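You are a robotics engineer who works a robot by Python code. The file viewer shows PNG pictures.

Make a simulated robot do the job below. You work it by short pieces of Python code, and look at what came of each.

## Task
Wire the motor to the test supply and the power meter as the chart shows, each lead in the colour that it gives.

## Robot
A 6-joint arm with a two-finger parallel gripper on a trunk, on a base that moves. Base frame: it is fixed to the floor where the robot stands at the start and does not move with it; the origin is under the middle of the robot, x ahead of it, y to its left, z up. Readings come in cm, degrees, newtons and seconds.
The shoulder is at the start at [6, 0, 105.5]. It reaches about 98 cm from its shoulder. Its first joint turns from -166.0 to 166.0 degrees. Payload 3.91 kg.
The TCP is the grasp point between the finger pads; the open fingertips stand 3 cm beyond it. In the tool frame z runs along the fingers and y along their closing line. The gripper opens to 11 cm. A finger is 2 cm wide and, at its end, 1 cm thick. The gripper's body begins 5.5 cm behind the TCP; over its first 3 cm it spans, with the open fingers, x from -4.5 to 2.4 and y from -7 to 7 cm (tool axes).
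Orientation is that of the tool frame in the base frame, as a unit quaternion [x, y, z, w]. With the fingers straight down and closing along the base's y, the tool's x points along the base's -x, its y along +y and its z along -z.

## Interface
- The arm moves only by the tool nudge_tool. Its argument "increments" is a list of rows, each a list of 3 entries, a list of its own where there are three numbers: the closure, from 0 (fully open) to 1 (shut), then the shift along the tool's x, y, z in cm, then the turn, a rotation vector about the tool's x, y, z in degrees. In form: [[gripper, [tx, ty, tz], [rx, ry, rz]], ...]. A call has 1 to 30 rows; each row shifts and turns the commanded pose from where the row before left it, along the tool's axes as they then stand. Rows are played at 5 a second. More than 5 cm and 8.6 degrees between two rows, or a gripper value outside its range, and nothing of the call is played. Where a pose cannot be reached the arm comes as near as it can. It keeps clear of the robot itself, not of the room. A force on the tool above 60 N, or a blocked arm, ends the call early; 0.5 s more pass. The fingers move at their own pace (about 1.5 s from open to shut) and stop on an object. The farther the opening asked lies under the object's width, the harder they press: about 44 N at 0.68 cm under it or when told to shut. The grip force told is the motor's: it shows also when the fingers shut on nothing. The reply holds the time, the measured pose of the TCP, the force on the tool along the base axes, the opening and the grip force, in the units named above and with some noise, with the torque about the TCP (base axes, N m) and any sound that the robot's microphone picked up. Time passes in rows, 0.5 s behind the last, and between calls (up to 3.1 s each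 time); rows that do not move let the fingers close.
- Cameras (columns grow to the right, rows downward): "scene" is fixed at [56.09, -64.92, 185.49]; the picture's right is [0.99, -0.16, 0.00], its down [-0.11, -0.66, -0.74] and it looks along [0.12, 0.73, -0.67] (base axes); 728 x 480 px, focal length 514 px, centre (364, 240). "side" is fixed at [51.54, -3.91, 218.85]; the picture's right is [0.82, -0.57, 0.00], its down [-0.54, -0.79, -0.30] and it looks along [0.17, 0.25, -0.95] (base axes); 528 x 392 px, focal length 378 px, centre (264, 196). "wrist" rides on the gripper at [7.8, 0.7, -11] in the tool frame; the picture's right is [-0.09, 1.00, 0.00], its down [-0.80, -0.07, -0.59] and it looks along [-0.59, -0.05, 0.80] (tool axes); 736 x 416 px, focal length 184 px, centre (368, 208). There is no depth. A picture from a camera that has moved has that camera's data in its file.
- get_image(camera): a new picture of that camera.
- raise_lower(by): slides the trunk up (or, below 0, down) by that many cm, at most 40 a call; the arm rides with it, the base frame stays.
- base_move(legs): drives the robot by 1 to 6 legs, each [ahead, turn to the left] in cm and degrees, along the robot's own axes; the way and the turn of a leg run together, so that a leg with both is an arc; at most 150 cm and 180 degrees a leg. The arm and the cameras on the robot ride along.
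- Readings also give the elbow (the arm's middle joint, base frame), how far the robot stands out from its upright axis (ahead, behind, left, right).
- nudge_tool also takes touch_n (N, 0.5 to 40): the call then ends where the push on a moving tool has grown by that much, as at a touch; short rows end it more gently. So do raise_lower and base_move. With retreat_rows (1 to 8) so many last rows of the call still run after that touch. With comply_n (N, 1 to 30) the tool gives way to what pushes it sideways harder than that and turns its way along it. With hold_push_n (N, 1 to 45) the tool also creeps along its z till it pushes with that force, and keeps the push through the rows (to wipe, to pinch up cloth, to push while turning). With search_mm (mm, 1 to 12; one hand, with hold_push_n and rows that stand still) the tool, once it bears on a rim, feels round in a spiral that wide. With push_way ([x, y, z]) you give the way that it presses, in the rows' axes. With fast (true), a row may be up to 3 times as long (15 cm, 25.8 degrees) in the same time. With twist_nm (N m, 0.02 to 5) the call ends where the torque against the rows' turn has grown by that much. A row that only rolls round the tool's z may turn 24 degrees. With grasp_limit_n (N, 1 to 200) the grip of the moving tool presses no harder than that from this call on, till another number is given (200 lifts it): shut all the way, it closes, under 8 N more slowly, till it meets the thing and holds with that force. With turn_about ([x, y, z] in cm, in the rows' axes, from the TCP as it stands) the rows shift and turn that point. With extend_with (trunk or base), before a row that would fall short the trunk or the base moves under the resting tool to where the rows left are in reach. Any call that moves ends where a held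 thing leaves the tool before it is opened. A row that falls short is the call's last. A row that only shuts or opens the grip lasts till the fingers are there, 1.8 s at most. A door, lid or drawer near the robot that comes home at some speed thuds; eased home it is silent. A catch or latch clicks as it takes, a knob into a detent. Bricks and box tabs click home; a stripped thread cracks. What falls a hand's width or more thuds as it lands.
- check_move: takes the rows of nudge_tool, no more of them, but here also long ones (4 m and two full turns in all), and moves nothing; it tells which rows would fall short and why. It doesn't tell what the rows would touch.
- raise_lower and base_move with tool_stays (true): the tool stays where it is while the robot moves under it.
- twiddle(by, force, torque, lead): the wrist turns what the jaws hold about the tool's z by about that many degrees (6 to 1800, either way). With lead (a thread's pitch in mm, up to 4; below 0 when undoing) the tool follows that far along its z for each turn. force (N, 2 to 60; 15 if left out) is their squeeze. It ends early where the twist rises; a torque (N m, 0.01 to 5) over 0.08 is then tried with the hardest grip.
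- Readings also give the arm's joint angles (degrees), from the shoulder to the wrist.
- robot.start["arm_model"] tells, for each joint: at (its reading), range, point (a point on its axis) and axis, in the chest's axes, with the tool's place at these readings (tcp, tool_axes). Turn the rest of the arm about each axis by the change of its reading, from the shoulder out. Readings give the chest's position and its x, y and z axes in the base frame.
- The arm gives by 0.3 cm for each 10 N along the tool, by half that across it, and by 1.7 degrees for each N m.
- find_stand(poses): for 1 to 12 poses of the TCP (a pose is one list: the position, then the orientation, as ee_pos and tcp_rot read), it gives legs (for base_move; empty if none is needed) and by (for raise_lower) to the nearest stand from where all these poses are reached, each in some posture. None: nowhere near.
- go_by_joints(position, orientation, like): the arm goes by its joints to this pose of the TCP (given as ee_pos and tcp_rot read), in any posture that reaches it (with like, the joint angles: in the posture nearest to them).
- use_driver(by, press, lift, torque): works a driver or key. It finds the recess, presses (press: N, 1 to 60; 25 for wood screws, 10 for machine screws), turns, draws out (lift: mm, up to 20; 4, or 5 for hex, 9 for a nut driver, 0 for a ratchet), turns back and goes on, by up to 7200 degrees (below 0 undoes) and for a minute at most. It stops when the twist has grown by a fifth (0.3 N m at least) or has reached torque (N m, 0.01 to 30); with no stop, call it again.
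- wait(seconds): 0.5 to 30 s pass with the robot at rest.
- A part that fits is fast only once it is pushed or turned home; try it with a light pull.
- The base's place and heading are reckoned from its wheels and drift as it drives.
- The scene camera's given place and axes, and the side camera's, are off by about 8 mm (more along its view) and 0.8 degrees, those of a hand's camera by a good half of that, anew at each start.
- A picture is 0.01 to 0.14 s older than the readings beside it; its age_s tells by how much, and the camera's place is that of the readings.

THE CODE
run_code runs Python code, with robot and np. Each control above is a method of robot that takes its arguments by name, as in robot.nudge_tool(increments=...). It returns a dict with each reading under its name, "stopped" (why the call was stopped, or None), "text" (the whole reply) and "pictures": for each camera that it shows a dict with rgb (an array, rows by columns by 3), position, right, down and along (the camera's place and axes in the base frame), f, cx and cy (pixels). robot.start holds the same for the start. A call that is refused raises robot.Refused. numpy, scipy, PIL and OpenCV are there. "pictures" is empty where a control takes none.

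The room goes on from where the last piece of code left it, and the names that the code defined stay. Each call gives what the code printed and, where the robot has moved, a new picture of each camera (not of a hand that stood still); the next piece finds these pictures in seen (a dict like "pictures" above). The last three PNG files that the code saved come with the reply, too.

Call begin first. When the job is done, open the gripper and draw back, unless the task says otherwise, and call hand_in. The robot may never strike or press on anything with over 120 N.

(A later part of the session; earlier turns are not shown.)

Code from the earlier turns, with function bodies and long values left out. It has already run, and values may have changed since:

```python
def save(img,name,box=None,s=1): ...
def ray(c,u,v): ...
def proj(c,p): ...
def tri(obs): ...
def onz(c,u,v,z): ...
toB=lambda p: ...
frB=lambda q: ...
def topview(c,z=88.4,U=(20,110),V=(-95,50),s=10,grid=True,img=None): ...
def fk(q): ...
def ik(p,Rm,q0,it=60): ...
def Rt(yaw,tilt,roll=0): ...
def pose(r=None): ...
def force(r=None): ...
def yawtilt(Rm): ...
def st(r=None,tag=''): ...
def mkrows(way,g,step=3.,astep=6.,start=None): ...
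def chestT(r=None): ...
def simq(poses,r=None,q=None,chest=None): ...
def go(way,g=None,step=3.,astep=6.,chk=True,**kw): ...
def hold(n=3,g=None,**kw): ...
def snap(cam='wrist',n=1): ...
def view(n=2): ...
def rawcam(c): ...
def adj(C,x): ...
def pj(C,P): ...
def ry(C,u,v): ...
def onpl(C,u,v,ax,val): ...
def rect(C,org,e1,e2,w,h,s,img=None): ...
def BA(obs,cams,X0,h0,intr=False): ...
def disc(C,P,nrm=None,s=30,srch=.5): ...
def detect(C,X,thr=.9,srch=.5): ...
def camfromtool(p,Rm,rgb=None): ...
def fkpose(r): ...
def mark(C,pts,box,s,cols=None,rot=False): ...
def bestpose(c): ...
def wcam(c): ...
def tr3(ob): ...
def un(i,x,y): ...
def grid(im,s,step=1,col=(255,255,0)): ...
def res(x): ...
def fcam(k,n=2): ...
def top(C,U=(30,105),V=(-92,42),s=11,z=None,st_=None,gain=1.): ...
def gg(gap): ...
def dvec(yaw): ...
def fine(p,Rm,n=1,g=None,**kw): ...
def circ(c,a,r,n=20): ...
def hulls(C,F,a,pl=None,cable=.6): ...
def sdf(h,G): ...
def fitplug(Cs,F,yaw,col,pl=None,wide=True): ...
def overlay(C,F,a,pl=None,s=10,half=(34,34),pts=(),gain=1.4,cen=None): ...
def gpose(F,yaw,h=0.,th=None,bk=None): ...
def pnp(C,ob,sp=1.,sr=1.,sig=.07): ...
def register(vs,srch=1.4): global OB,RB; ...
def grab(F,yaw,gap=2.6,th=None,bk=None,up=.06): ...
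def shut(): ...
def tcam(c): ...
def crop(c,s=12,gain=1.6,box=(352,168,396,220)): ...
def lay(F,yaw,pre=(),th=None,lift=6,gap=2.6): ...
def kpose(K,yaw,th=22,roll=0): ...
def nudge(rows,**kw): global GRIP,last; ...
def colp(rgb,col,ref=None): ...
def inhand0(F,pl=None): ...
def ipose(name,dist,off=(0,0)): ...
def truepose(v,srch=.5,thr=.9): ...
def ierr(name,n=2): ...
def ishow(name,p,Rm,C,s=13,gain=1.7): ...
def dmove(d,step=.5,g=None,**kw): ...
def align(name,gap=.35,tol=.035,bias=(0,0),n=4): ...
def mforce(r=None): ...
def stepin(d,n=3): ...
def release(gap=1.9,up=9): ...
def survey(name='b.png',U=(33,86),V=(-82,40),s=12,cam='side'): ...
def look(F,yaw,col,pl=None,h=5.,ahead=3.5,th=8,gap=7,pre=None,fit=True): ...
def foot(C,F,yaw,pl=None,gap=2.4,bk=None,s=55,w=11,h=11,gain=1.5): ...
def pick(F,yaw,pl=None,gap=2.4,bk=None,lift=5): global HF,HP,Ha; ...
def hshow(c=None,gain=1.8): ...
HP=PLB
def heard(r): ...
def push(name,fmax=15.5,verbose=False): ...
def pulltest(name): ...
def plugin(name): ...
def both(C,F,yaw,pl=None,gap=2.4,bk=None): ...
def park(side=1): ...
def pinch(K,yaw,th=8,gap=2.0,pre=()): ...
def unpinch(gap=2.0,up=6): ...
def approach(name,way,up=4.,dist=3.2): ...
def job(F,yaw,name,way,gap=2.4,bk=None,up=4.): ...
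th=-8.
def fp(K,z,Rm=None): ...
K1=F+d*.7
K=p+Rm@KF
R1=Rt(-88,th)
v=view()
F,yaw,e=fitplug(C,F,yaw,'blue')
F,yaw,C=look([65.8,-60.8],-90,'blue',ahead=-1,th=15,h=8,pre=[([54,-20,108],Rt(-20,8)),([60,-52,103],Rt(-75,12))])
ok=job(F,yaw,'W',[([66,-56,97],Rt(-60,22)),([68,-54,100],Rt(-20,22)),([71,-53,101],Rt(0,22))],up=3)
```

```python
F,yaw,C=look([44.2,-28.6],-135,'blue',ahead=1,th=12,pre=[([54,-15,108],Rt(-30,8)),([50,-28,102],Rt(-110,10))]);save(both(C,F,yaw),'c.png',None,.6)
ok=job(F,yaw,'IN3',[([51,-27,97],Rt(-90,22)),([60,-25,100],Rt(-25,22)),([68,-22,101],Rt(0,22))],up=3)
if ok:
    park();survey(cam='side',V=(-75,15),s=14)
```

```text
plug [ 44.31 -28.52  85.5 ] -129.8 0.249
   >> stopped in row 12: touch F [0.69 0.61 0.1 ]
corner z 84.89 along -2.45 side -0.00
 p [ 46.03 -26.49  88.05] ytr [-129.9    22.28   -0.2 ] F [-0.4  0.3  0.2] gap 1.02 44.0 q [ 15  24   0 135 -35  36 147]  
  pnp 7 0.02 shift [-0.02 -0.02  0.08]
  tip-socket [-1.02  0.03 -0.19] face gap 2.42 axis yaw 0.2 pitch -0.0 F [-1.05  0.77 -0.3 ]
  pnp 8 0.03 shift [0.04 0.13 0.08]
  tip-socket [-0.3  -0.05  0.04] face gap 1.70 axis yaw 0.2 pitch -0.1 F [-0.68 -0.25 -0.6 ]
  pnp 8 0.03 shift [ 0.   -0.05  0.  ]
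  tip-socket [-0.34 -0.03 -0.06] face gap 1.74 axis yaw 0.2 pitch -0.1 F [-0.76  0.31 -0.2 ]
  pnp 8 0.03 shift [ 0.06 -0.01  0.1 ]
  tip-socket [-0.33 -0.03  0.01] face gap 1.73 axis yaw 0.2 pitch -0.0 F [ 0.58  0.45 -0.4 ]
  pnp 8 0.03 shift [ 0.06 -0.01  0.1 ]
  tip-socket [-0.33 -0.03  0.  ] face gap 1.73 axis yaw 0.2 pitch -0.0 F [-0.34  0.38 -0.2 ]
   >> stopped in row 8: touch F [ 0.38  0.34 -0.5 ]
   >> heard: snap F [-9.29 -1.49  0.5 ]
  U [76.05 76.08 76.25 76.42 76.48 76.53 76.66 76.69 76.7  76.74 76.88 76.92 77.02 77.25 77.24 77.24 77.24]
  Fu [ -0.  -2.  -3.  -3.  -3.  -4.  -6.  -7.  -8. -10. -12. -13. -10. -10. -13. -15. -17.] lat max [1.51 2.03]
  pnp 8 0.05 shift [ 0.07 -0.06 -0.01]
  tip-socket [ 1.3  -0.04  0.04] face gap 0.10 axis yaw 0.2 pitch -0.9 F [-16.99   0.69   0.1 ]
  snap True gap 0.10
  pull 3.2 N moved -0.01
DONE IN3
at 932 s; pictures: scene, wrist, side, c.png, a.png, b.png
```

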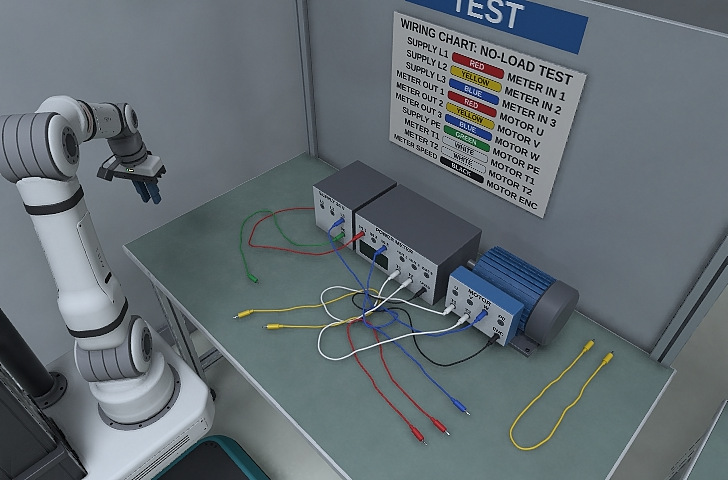

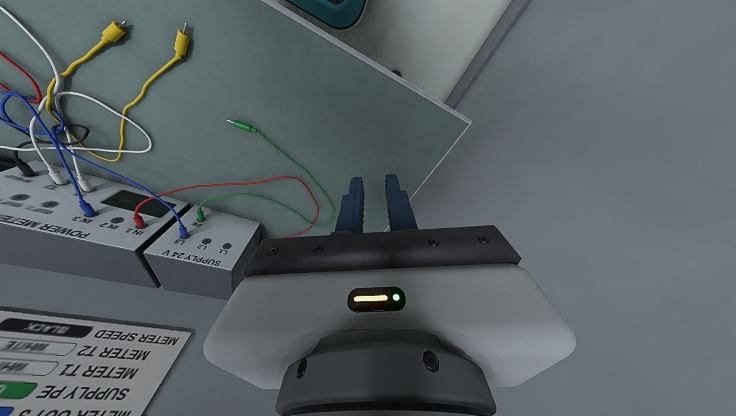

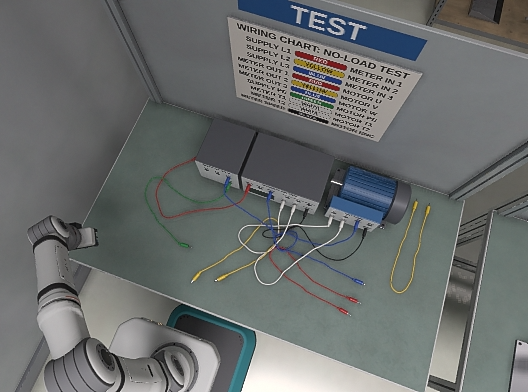

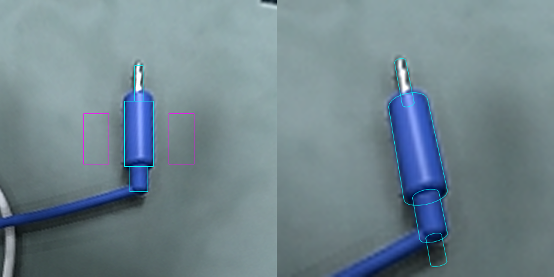

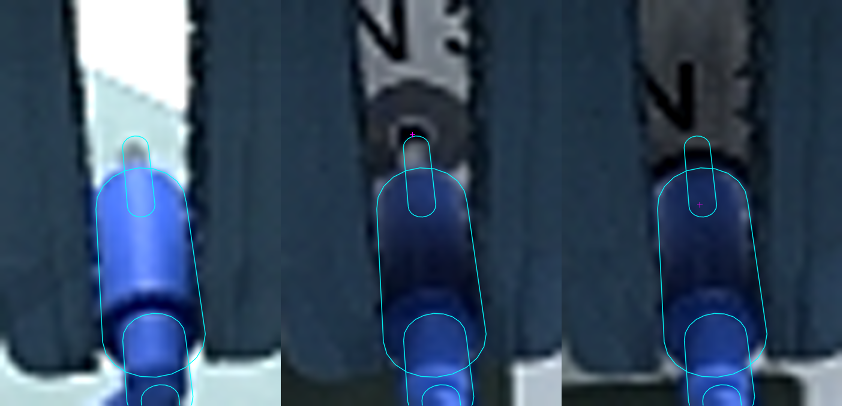

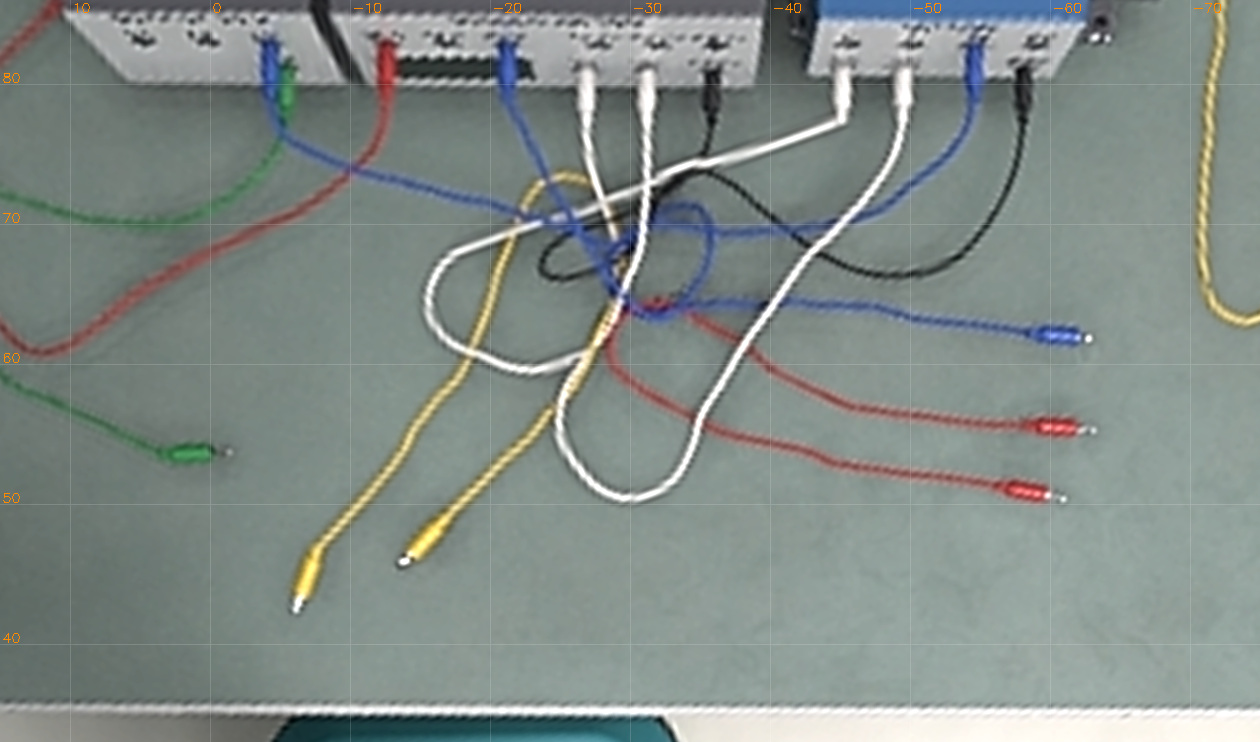

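```python
F,yaw,C=look([62,-62],-93,'blue',ahead=-1,th=15,h=8,pre=[([54,-20,108],Rt(-20,8)),([58,-52,104],Rt(-75,12))]);save(both(C,F,yaw),'c.png',None,.6)
ok=job(F,yaw,'OUT3',[([62,-54,97],Rt(-60,22)),([64,-45,101],Rt(-15,22)),([70,-37,101.5],Rt(0,22))],up=3)
if ok:
    park();survey(cam='side',V=(-75,15),s=14)
```

```text
plug [ 62.11 -62.04  85.5 ] -94.9 0.126
   >> stopped in row 14: touch F [-0.69 -1.11  1.2 ]
corner z 84.99 along -2.40 side 0.24
 p [ 62.52 -59.52  88.1 ] ytr [-94.48  22.09  -0.11] F [1.2  0.11 0.4 ] gap 1.05 43.9 q [ 41  48   0  85 -30  38  77]  
  pnp 5 0.02 shift [ 0.01 -0.04  0.02]
  tip-socket [-0.96  0.18 -0.06] face gap 2.36 axis yaw -0.3 pitch -0.2 F [-0.16  0.12  0.1 ]
  pnp 6 0.04 shift [-0.02  0.05  0.09]
  tip-socket [-0.3  -0.06  0.01] face gap 1.70 axis yaw -0.2 pitch -0.2 F [ 0.31 -1.1   0.2 ]
  pnp 6 0.04 shift [0.1  0.09 0.04]
  tip-socket [-0.36  0.01  0.08] face gap 1.76 axis yaw -0.2 pitch -0.1 F [-0.41 -0.56 -0.4 ]
  pnp 6 0.04 shift [-0.01 -0.09  0.11]
  tip-socket [-0.41 -0.06 -0.06] face gap 1.81 axis yaw -0.2 pitch -0.1 F [-0.13 -0.52 -0.5 ]
  pnp 6 0.04 shift [ 0.03 -0.14  0.09]
  tip-socket [-0.32  0.01  0.01] face gap 1.72 axis yaw -0.2 pitch -0.1 F [ 0.4  0.2 -0.3]
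  pnp 6 0.04 shift [ 0.03 -0.14  0.09]
  tip-socket [-0.32  0.01  0.01] face gap 1.72 axis yaw -0.2 pitch -0.1 F [-0.34 -0.12 -0.2 ]
   >> stopped in row 10: touch F [ 0.   -2.36  1.4 ]
   >> heard: snap F [-7.93 -1.5   0.1 ]
  U [76.29 76.29 76.43 76.47 76.65 76.68 76.76 76.73 76.79 76.87 76.87 77.21 77.2  77.21 77.21]
  Fu [ -2.  -2.  -4.  -2.  -2.  -4.  -5.  -7.  -8. -10. -10.  -8. -10. -12. -16.] lat max [2.61 1.57]
  pnp 6 0.05 shift [0.14 0.   0.07]
  tip-socket [ 1.35 -0.03 -0.02] face gap 0.05 axis yaw -0.0 pitch -1.1 F [-16.56  -0.24   1.5 ]
  snap True gap 0.05
  pull 2.4 N moved -0.03
DONE OUT3
at 995 s; pictures: scene, wrist, side, c.png, a.png, b.png
```

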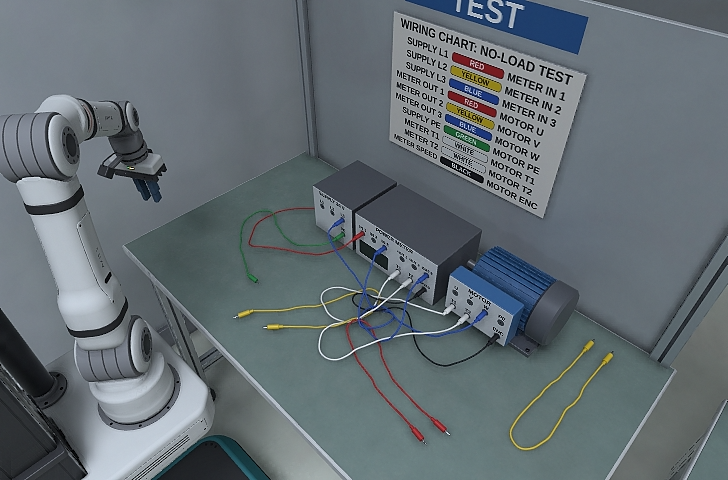

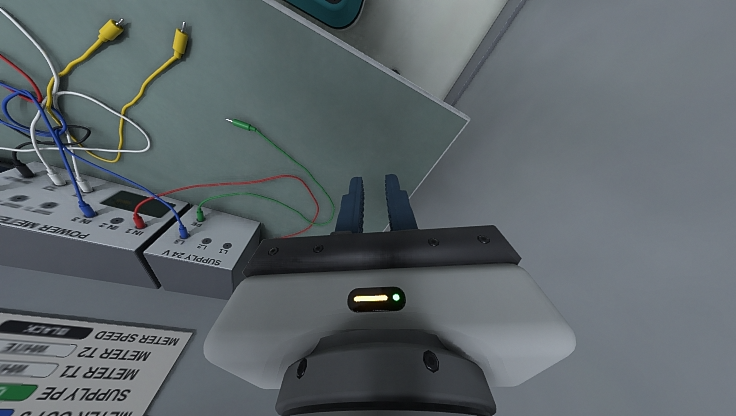

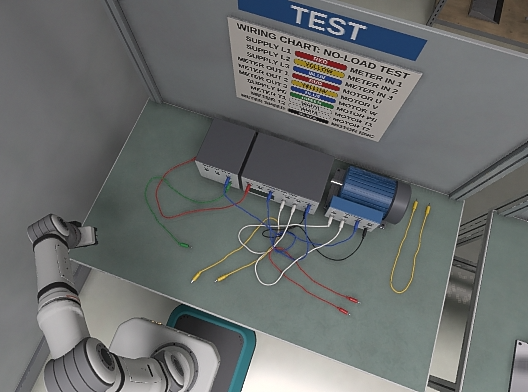

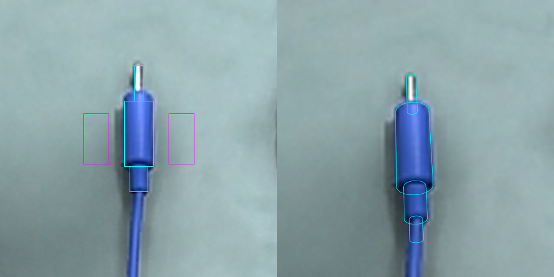

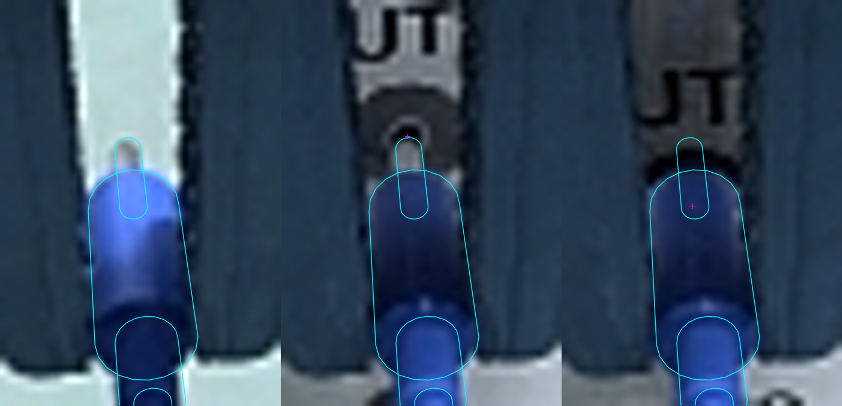

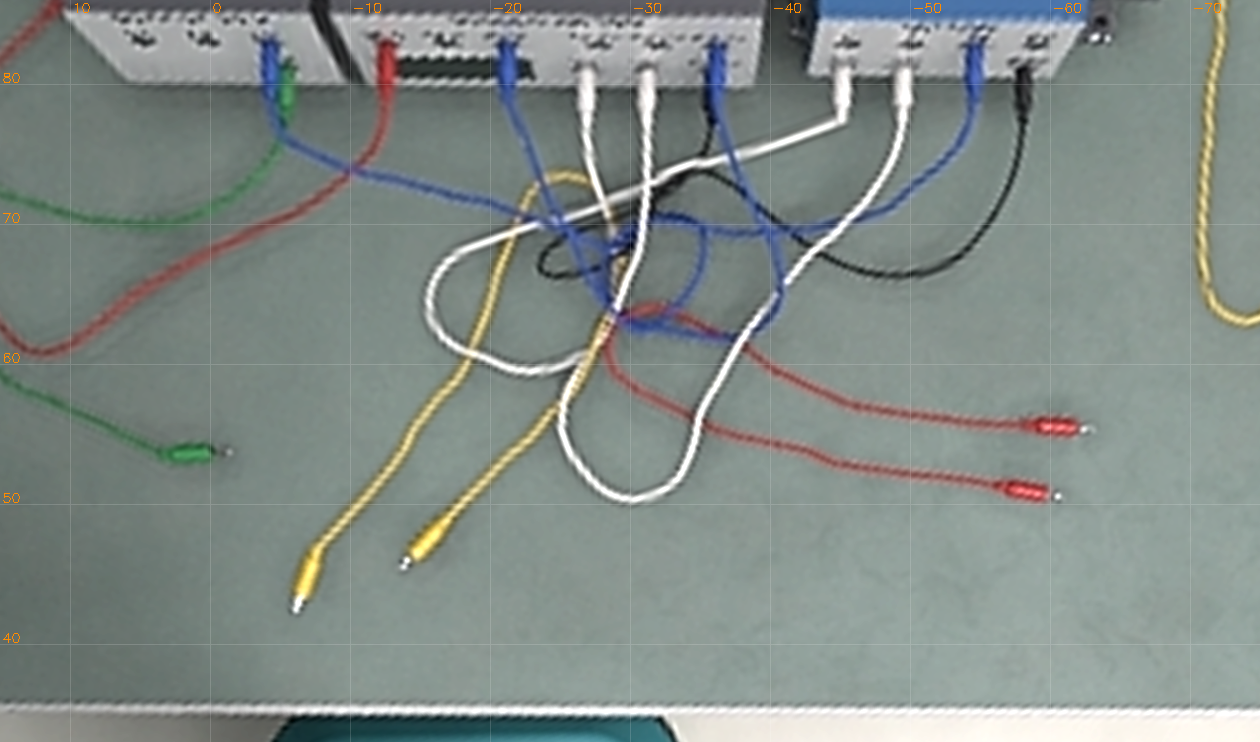

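```python
F,yaw,C=look([43.6,-6.4],158,'yellow',ahead=-1,th=15,h=6,pre=[([50,5,105],Rt(80,10)),([47,-6,100],Rt(140,15))]);st();save(both(C,F,yaw),'c.png',None,.6)
print(simq(mkrows([gpose(F,yaw,4),gpose(F,yaw,0)],0)[1])[0][-1])
```

```text
plug [43.75 -6.73 85.5 ] 160.0 0.141
 p [44.14 -6.22 94.12] ytr [158.18  15.06  -0.06] F [ 0.01  0.86 -1.  ] gap 7.01 0.1 q [  -5   12    0  138   10   44 -160]  
[  -1.57   25.42    0.    132.67   12.18   43.02 -167.87]
at 1001 s; pictures: scene, wrist, side, c.png
```

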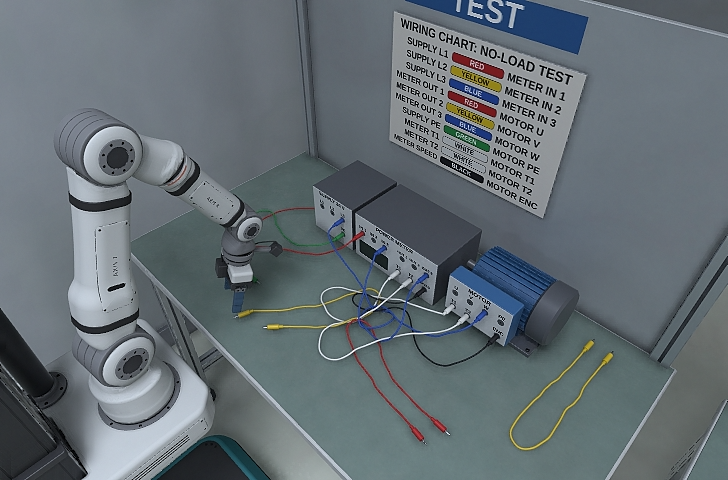

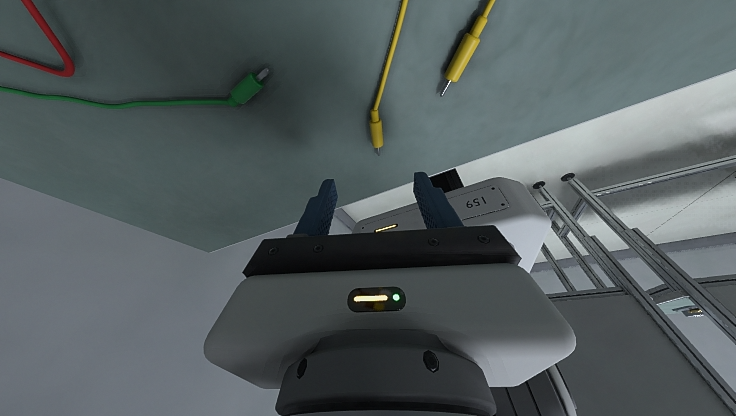

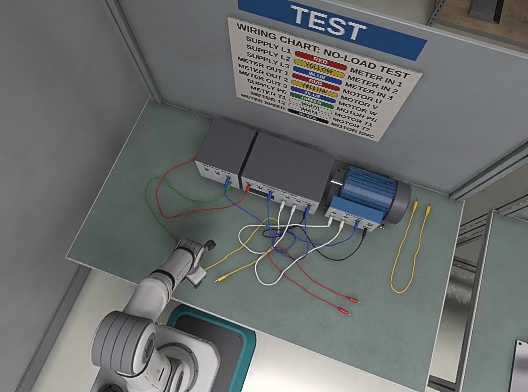

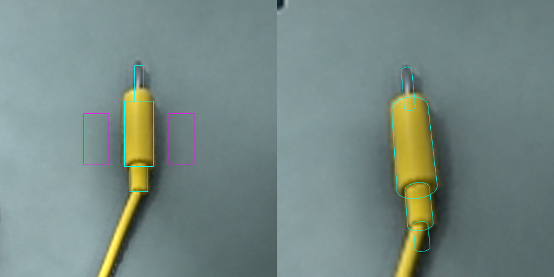

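```python
ok=job(F,yaw,'L2',[([51,-8,97],Rt(110,22)),([58,-7,100],Rt(50,22)),([64,-4,101],Rt(5,22)),([69,-2,101],Rt(0,22))],up=3)
if ok:
    park();survey(cam='side',V=(-75,15),s=14)
```

```text
>> stopped in row 12: touch F [-0.1  0.2  0.3]
corner z 85.05 along -2.49 side -0.22
 p [46.35 -7.46 88.21] ytr [159.75  21.9    0.06] F [ 0.86 -0.01  0.8 ] gap 1.02 43.7 q [  -2   25    0  132   12   43 -168]  
  pnp 5 0.02 shift [ 0.06 -0.07  0.01]
  tip-socket [-0.9  -0.08 -0.05] face gap 2.30 axis yaw -0.1 pitch -0.0 F [ 0.48 -0.36 -0.1 ]
  pnp 5 0.03 shift [ 0.   -0.19 -0.03]
  tip-socket [-0.37  0.08  0.08] face gap 1.77 axis yaw -0.1 pitch -0.0 F [0.24 0.32 0.1 ]
  pnp 5 0.03 shift [0.05 0.05 0.04]
  tip-socket [-0.28  0.01  0.04] face gap 1.68 axis yaw -0.1 pitch -0.0 F [-0.1 -0.3 -0.6]
  pnp 5 0.03 shift [0.04 0.04 0.04]
  tip-socket [-0.28  0.01  0.04] face gap 1.68 axis yaw -0.1 pitch -0.0 F [1.   0.51 0.2 ]
   >> stopped in row 10: touch F [-0.49  0.86  1.1 ]
   >> heard: snap F [-7.8  -0.48  0.4 ]
  U [76.36 76.37 76.45 76.51 76.5  76.63 76.66 76.78 76.82 77.12 77.13 77.14 77.14]
  Fu [ -2.  -4.  -3.  -3.  -5.  -7.  -9. -10. -10.  -8.  -9. -12. -16.] lat max [1.87 2.76]
  pnp 4 0.03 shift [ 0.14 -0.05 -0.01]
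  tip-socket [ 1.18 -0.04  0.01] face gap 0.22 axis yaw -0.0 pitch -1.2 F [-15.13   1.19  -0.7 ]
  snap True gap 0.22
  pull 3.6 N moved -0.04
DONE L2
at 1054 s; pictures: scene, wrist, side, a.png, b.png
```

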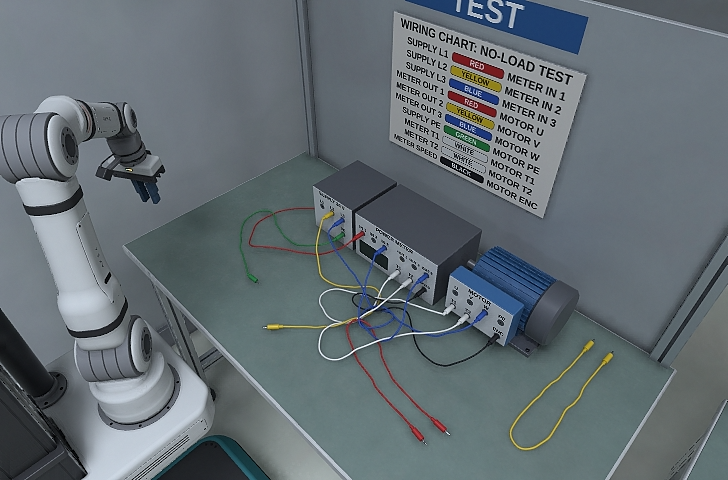

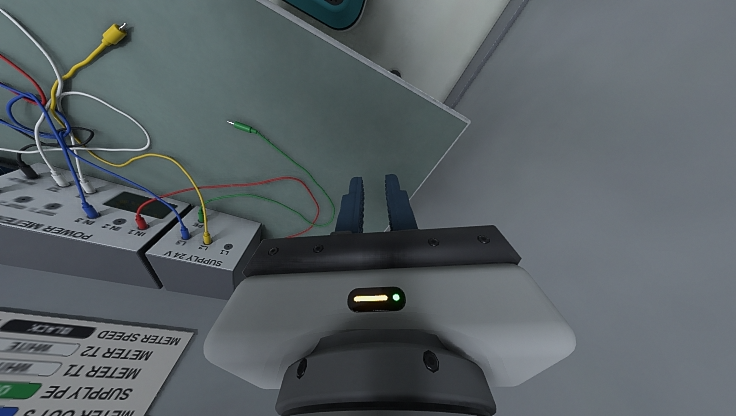

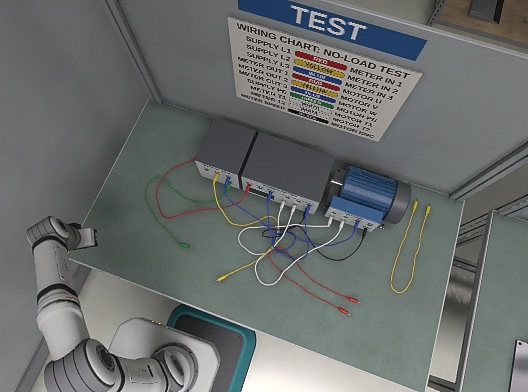

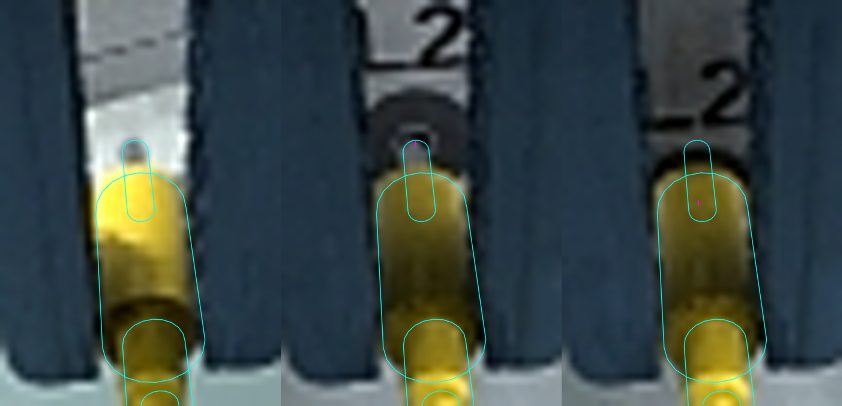

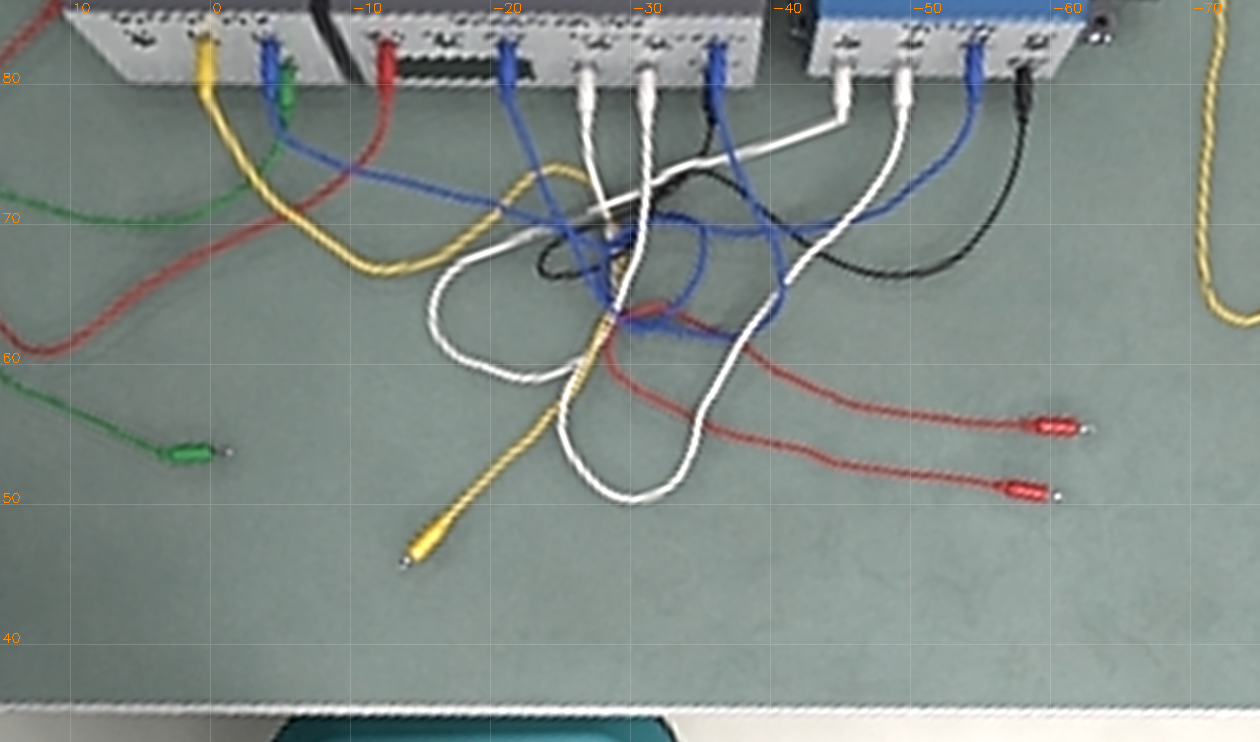

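```python
def approach(name,way,up=3.,dist=3.2):
    r=go(list(way)+[ipose(name,dist,(0,up))],step=1,astep=4,touch_n=5)
    if r['stopped']:raise RuntimeError('carry stopped')
    print('  carried; F',mforce(hold(3)))
    go([ipose(name,HP['pin']+1.0)],step=.7,touch_n=6)
    e,p,Rm,C=align(name,tol=.045,n=5);return ishow(name,p,Rm,C)
F,yaw,C=look([46.6,-14.5],138,'yellow',ahead=-1,th=15,h=6,pre=[([50,0,105],Rt(80,10)),([49,-13,100],Rt(130,15))]);st();save(both(C,F,yaw),'c.png',None,.6)
ok=job(F,yaw,'IN2',[([53,-18,96],Rt(90,22)),([59,-19,99],Rt(30,22)),([67,-18.5,100.5],Rt(0,22))],up=2.5)
if ok:
    park();survey(cam='side',V=(-75,15),s=14)
```

```text
plug [ 46.55 -14.71  85.5 ] 138.4 0.1
 p [ 47.38 -14.98  93.96] ytr [138.11  14.97  -0.19] F [-0.58 -0.45 -1.  ] gap 7.0 0.0 q [  12   14    0  134   11   45 -158]  
   >> stopped in row 13: touch F [-0.08 -0.44  0.  ]
corner z 85.00 along -2.49 side 0.05
 p [ 48.55 -16.54  88.16] ytr [138.54  22.04  -0.05] F [ 0.24 -0.18  0.9 ] gap 1.02 44.0 q [  15   27    0  129   14   45 -164]  
  carried; F [-0.24 -0.09  0.05]
  pnp 5 0.02 shift [ 0.08  0.09 -0.01]
  tip-socket [-1.13  0.06 -0.03] face gap 2.53 axis yaw -0.4 pitch 0.2 F [-0.9   0.29 -0.1 ]
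  pnp 5 0.02 shift [ 0.06 -0.07 -0.04]
  tip-socket [-0.36 -0.05  0.1 ] face gap 1.76 axis yaw -0.4 pitch 0.2 F [ 0.46 -0.22 -1.2 ]
  pnp 5 0.02 shift [ 0.02 -0.06  0.08]
  tip-socket [-0.28  0.02  0.07] face gap 1.68 axis yaw -0.4 pitch 0.2 F [-0.22  0.04 -0.2 ]
  pnp 5 0.03 shift [ 0.07 -0.04  0.05]
  tip-socket [-0.34  0.02 -0.05] face gap 1.74 axis yaw -0.4 pitch 0.2 F [-0.12 -0.16 -0.2 ]
  pnp 5 0.02 shift [-0.04  0.07 -0.06]
  tip-socket [-0.4  -0.04  0.02] face gap 1.80 axis yaw -0.4 pitch 0.2 F [ 0.03 -0.64 -0.5 ]
  pnp 5 0.02 shift [-0.03 -0.08  0.04]
  tip-socket [-0.31  0.03 -0.01] face gap 1.71 axis yaw -0.4 pitch 0.2 F [ 0.1  0.3 -0.2]
   >> stopped in row 8: touch F [ 0.76 -0.31  2.5 ]
   >> heard: snap F [-8.26 -0.26  0.4 ]
  U [76.02 76.18 76.24 76.26 76.4  76.49 76.54 76.65 76.7  76.69 76.96 77.19 77.14 77.14 77.15]
  Fu [ -1.  -2.  -3.  -3.  -2.  -4.  -6.  -8.  -9. -10.  -8.  -8.  -9. -11. -16.] lat max [1.86 1.98]
  pnp 5 0.02 shift [ 0.09 -0.07 -0.06]
  tip-socket [ 1.24 -0.04 -0.02] face gap 0.16 axis yaw -0.4 pitch -0.8 F [-15.75  -1.33   1.  ]
  snap True gap 0.16
  pull 2.8 N moved -0.05
DONE IN2
at 1122 s; pictures: scene, wrist, side, c.png, a.png, b.png
```

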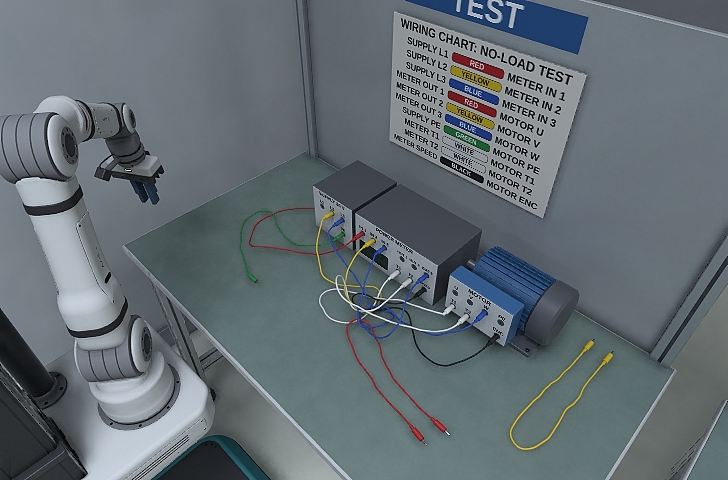

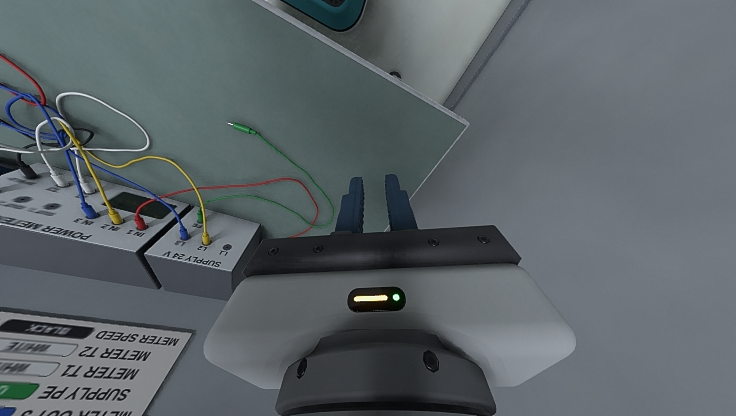

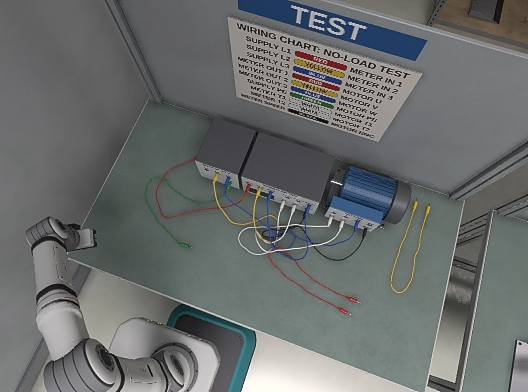

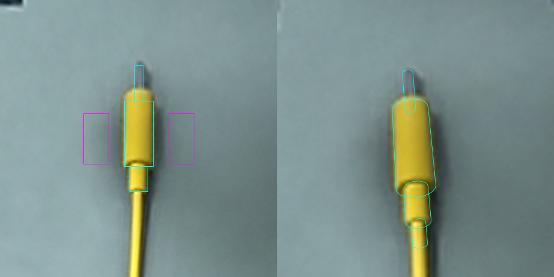

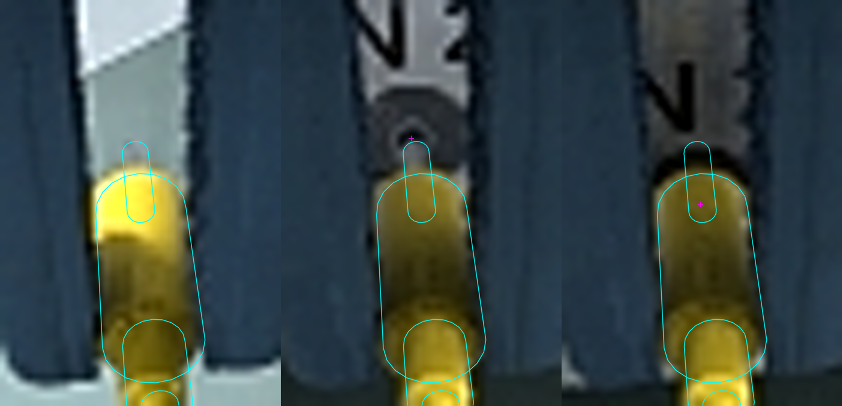

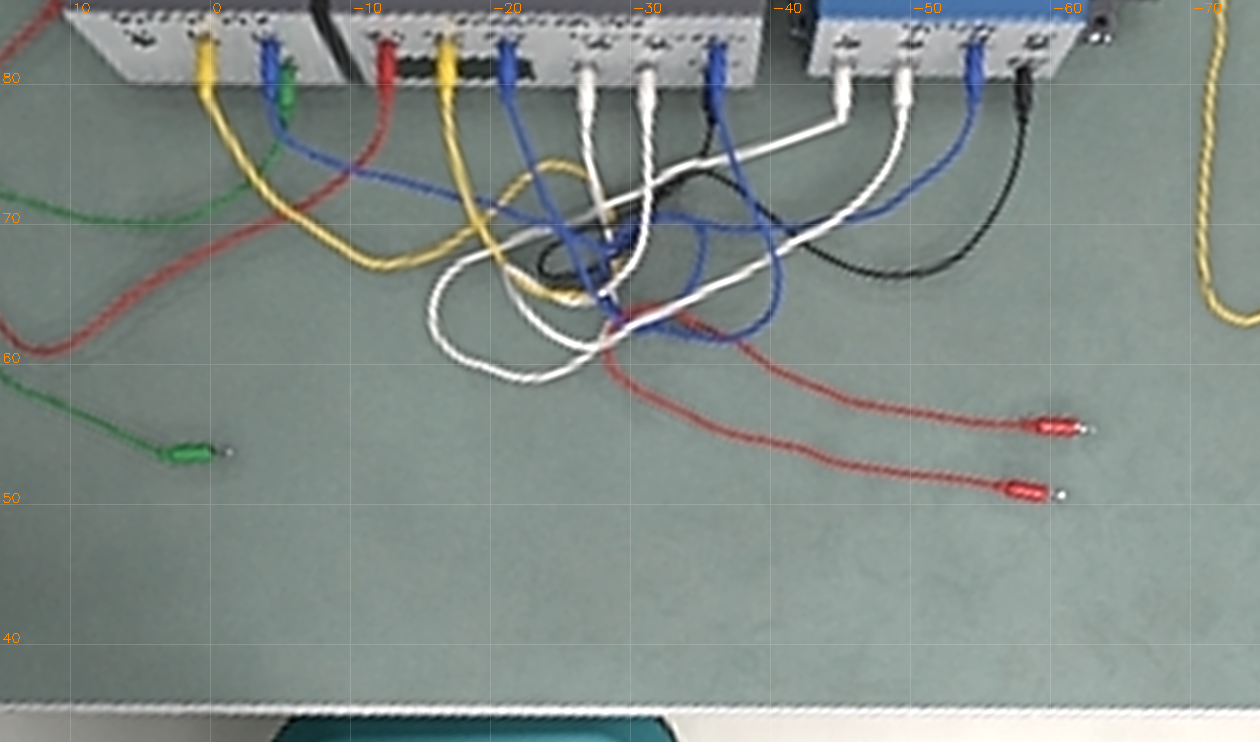

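```python
F,yaw,C=look([55.5,-61.7],-91,'red',ahead=0,th=12,h=6,pre=[([52,-20,108],Rt(-20,8)),([54,-52,104],Rt(-75,12))]);save(both(C,F,yaw),'c.png',None,.6)
ok=job(F,yaw,'U',[([58,-55,97],Rt(-60,22)),([63,-48,101],Rt(-15,22)),([70,-45,102],Rt(0,22))],up=3)
if ok:
    F,yaw,C=look([50.8,-59.5],-97,'red',ahead=0,th=12,h=7,pre=[([60,-52,106],Rt(-50,12))]);save(both(C,F,yaw),'c.png',None,.8)
```

```text
plug [ 55.68 -61.8   85.5 ] -92.9 0.068
   >> stopped in row 13: touch F [-0.48 -0.14  0.5 ]
corner z 84.93 along -2.42 side -0.28
 p [ 55.55 -59.17  88.1 ] ytr [-92.94  22.15  -0.26] F [0.27 0.54 1.1 ] gap 0.99 44.6 q [ 45  42   0  97 -34  30  77]  
  carried; F [-0.05 -0.14  0.39]
  pnp 3 0.01 shift [ 0.06 -0.02  0.06]
  tip-socket [-1.   -0.13  0.06] face gap 2.40 axis yaw -0.2 pitch -0.1 F [-0.18 -0.24  0.1 ]
  pnp 4 0.03 shift [-0.03 -0.11  0.23]
  tip-socket [-0.27 -0.    0.08] face gap 1.67 axis yaw -0.2 pitch -0.0 F [ 0.82 -0.23 -0.3 ]
  pnp 4 0.02 shift [-0.04 -0.09 -0.05]
  tip-socket [-0.4   0.01 -0.05] face gap 1.80 axis yaw -0.2 pitch -0.0 F [ 0.28 -0.46 -0.5 ]
  pnp 4 0.02 shift [ 0.   -0.06  0.07]
  tip-socket [-0.38 -0.    0.03] face gap 1.78 axis yaw -0.2 pitch -0.1 F [-0.52  0.13 -1.2 ]
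  pnp 4 0.02 shift [ 0.   -0.06  0.08]
  tip-socket [-0.38 -0.    0.02] face gap 1.78 axis yaw -0.2 pitch -0.1 F [-0.56  0.41  0.1 ]
   >> stopped in row 13: touch F [-1.36 -0.49  0.3 ]
   >> heard: snap F [-6.7  -0.17 -0.1 ]
  U [76.38 76.49 76.65 76.7  76.62 76.7  76.89 76.93 77.18 77.38 77.45 77.31 77.31 77.33]
  Fu [ -4.  -2.  -3.  -4.  -5.  -6.  -9. -10.  -9.  -8. -10. -11. -13. -18.] lat max [2.81 1.44]
  pnp 4 0.04 shift [ 0.03 -0.03  0.03]
  tip-socket [ 1.41 -0.07  0.01] face gap -0.01 axis yaw -0.2 pitch -0.9 F [-18.83  -0.8    0.1 ]
  snap True gap -0.01
  pull 2.6 N moved -0.04
DONE U
plug [ 50.85 -59.68  85.5 ] -100.0 0.071
at 1191 s; pictures: scene, wrist, side, a.png, c.png
```

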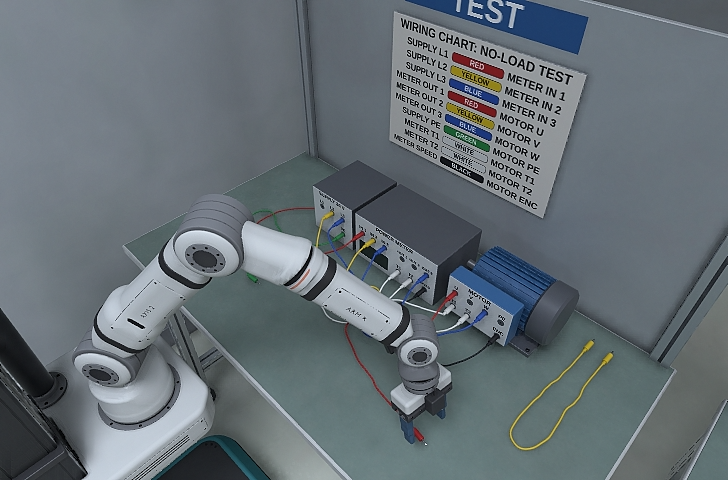

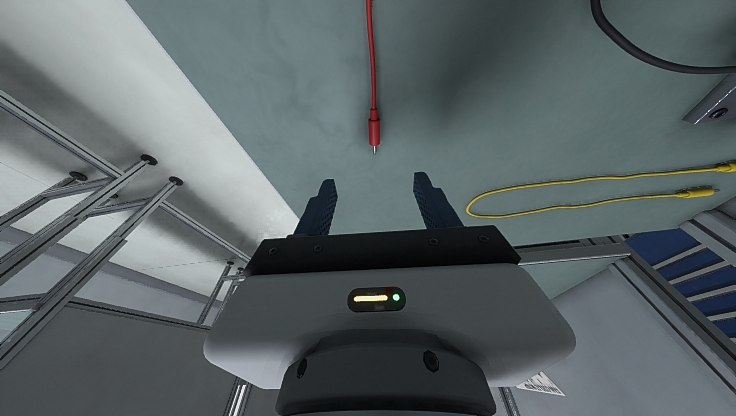

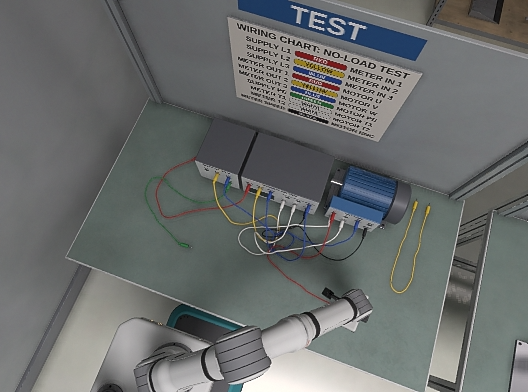

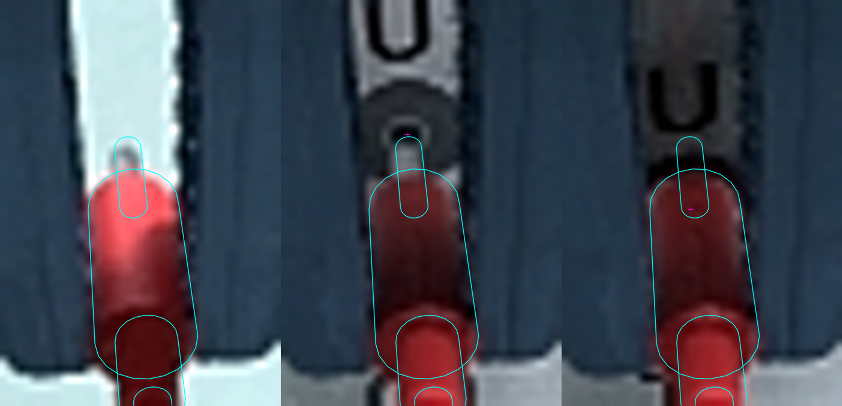

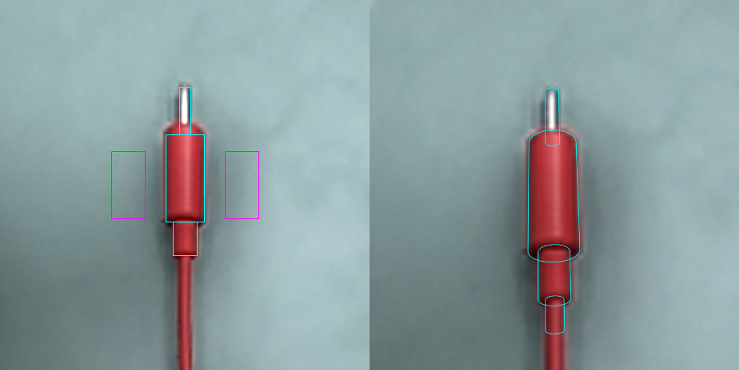

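```python
ok=job(F,yaw,'OUT1',[([51,-50,98],Rt(-60,22)),([55,-36,102],Rt(-10,22)),([62,-29,103],Rt(0,22)),([70,-28,102],Rt(0,22))],up=3)
if ok:
    park();survey(cam='side',V=(-90,15),U=(33,102),s=12)
```

```text
>> stopped in row 13: touch F [0.28 0.04 0.4 ]
corner z 84.92 along -2.19 side -0.02
 p [ 51.23 -57.32  88.08] ytr [-100.02   22.16    0.19] F [-0.59  0.55  0.1 ] gap 1.02 43.9 q [ 46  38   0 105 -39  29  88]  
  carried; F [ 0.19 -0.35  0.12]
  pnp 3 0.04 shift [0.09 0.01 0.1 ]
  tip-socket [-1.16 -0.12  0.15] face gap 2.55 axis yaw -0.0 pitch 0.6 F [ 0.44  0.42 -0.3 ]
  pnp 4 0.06 shift [ 0.02 -0.08  0.06]
  tip-socket [-0.31  0.09  0.03] face gap 1.71 axis yaw -0.0 pitch 0.6 F [ 0.16  0.38 -0.5 ]
  pnp 3 0.05 shift [0.06 0.04 0.08]
  tip-socket [-0.38 -0.05 -0.02] face gap 1.78 axis yaw -0.0 pitch 0.6 F [ 0.07 -0.92  1.  ]
  pnp 4 0.07 shift [ 0.04  0.02 -0.  ]
  tip-socket [-0.29  0.07 -0.05] face gap 1.69 axis yaw -0.1 pitch 0.6 F [-0.22  0.04  0.5 ]
  pnp 3 0.05 shift [ 0.13  0.06 -0.08]
  tip-socket [-0.34 -0.05  0.02] face gap 1.74 axis yaw -0.0 pitch 0.6 F [-0.59 -0.81 -0.2 ]
  pnp 3 0.04 shift [ 0.13  0.06 -0.08]
  tip-socket [-0.34 -0.04  0.01] face gap 1.74 axis yaw -0.0 pitch 0.6 F [ 0.16 -0.12  0.4 ]
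   >> stopped in row 12: touch F [ 0.58 -1.91 -1.5 ]
   >> heard: snap F [-8.07 -1.52 -0.9 ]
  U [76.49 76.69 76.79 76.84 76.96 76.94 76.98 77.02 77.18 77.4  77.47 77.47 77.5  77.5  77.51]
  Fu [ -3.  -3.  -2.  -4.  -5.  -7.  -9.  -9.  -9.  -8.  -8.  -8. -10. -14. -17.] lat max [2.36 1.67]
  pnp 4 0.06 shift [0.03 0.02 0.07]
  tip-socket [ 1.31 -0.07 -0.03] face gap 0.09 axis yaw -0.1 pitch -0.7 F [-17.04   0.11  -1.  ]
  snap True gap 0.09
  pull 2.9 N moved -0.05
DONE OUT1
at 1263 s; pictures: scene, wrist, side, a.png, b.png
```

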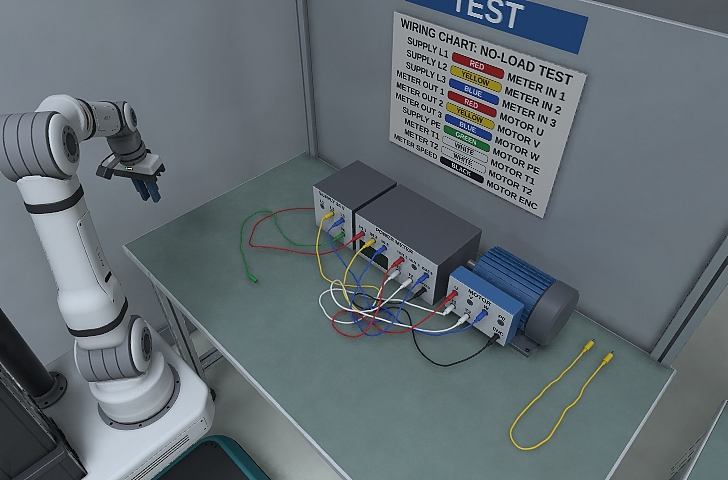

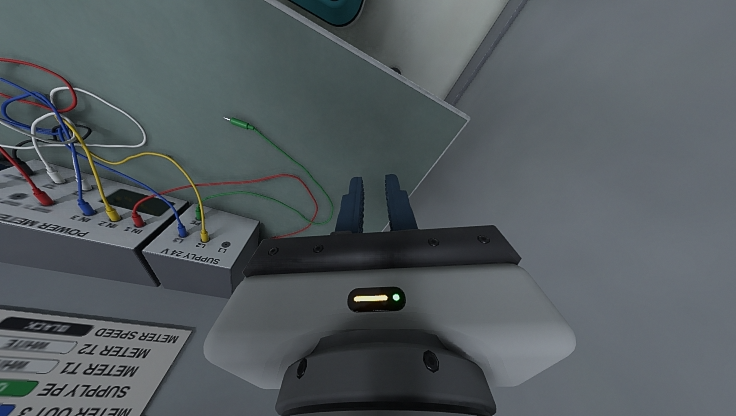

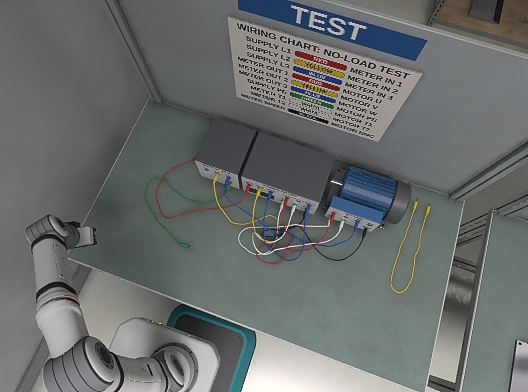

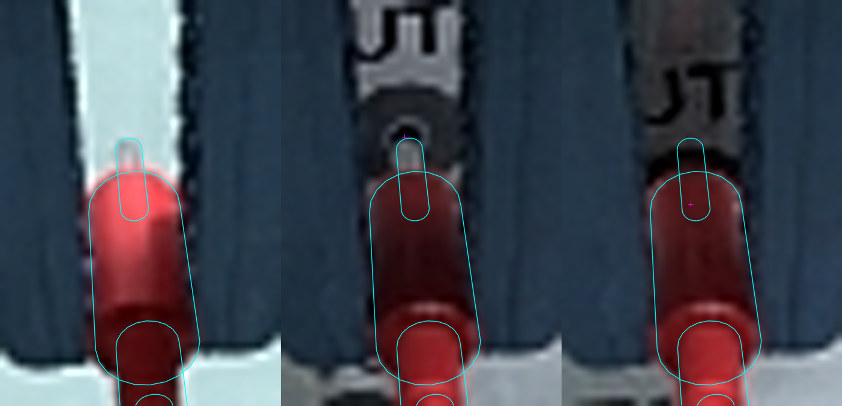

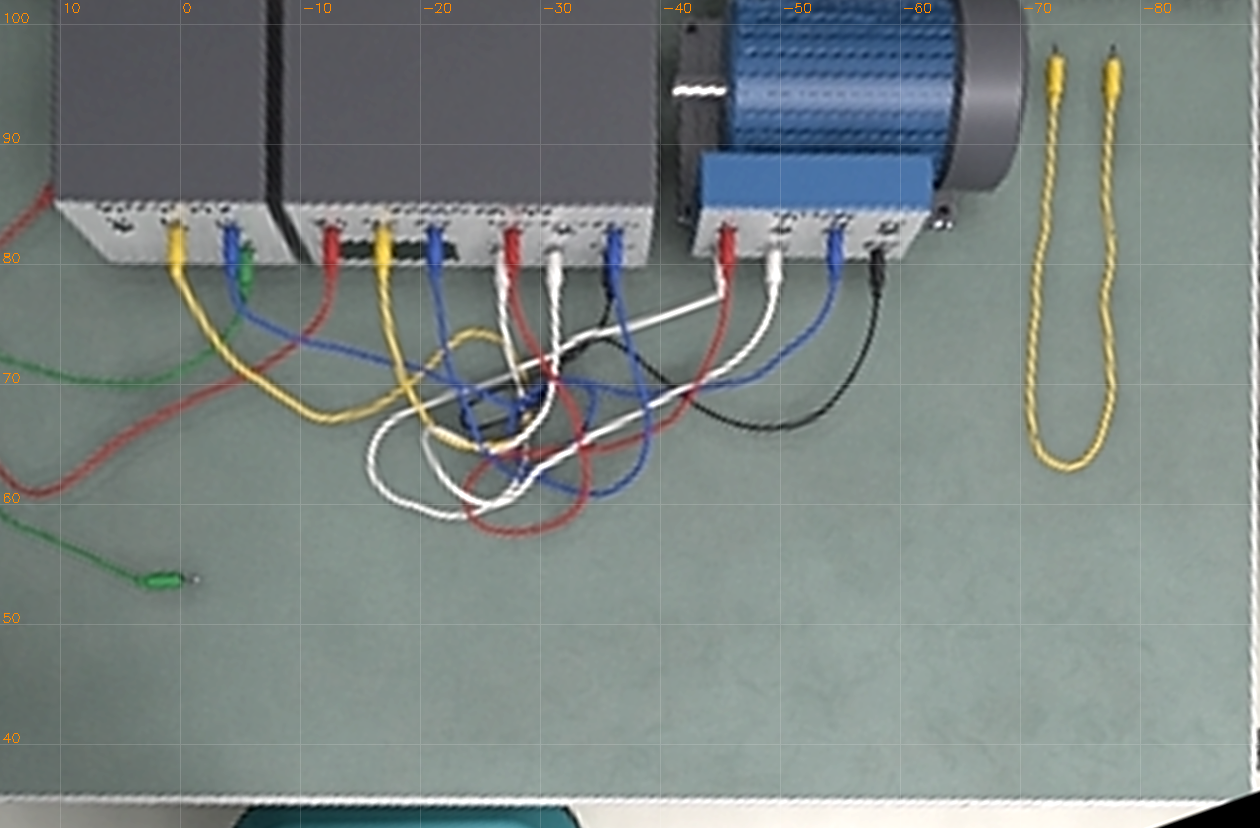

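```python
go([([50,-25,108],Rt(-30,10)),([55,-60,102],Rt(-85,15)),kpose([62.5,-70,91],-90,14)],gg(7));st()
v=view();C=wcam(v)
im=top(C,(57,72),(-82,-66),40,z=85.15,gain=1.3);save(im,'c.png')
```

```text
p [ 62.58 -70.23  94.24] ytr [-89.81  13.56  -0.11] F [-0.14 -0.02  0.  ] gap 7.04 0.1 q [ 50  56   0  55 -11  58  46]
at 1271 s; pictures: scene, wrist, side, c.png
```

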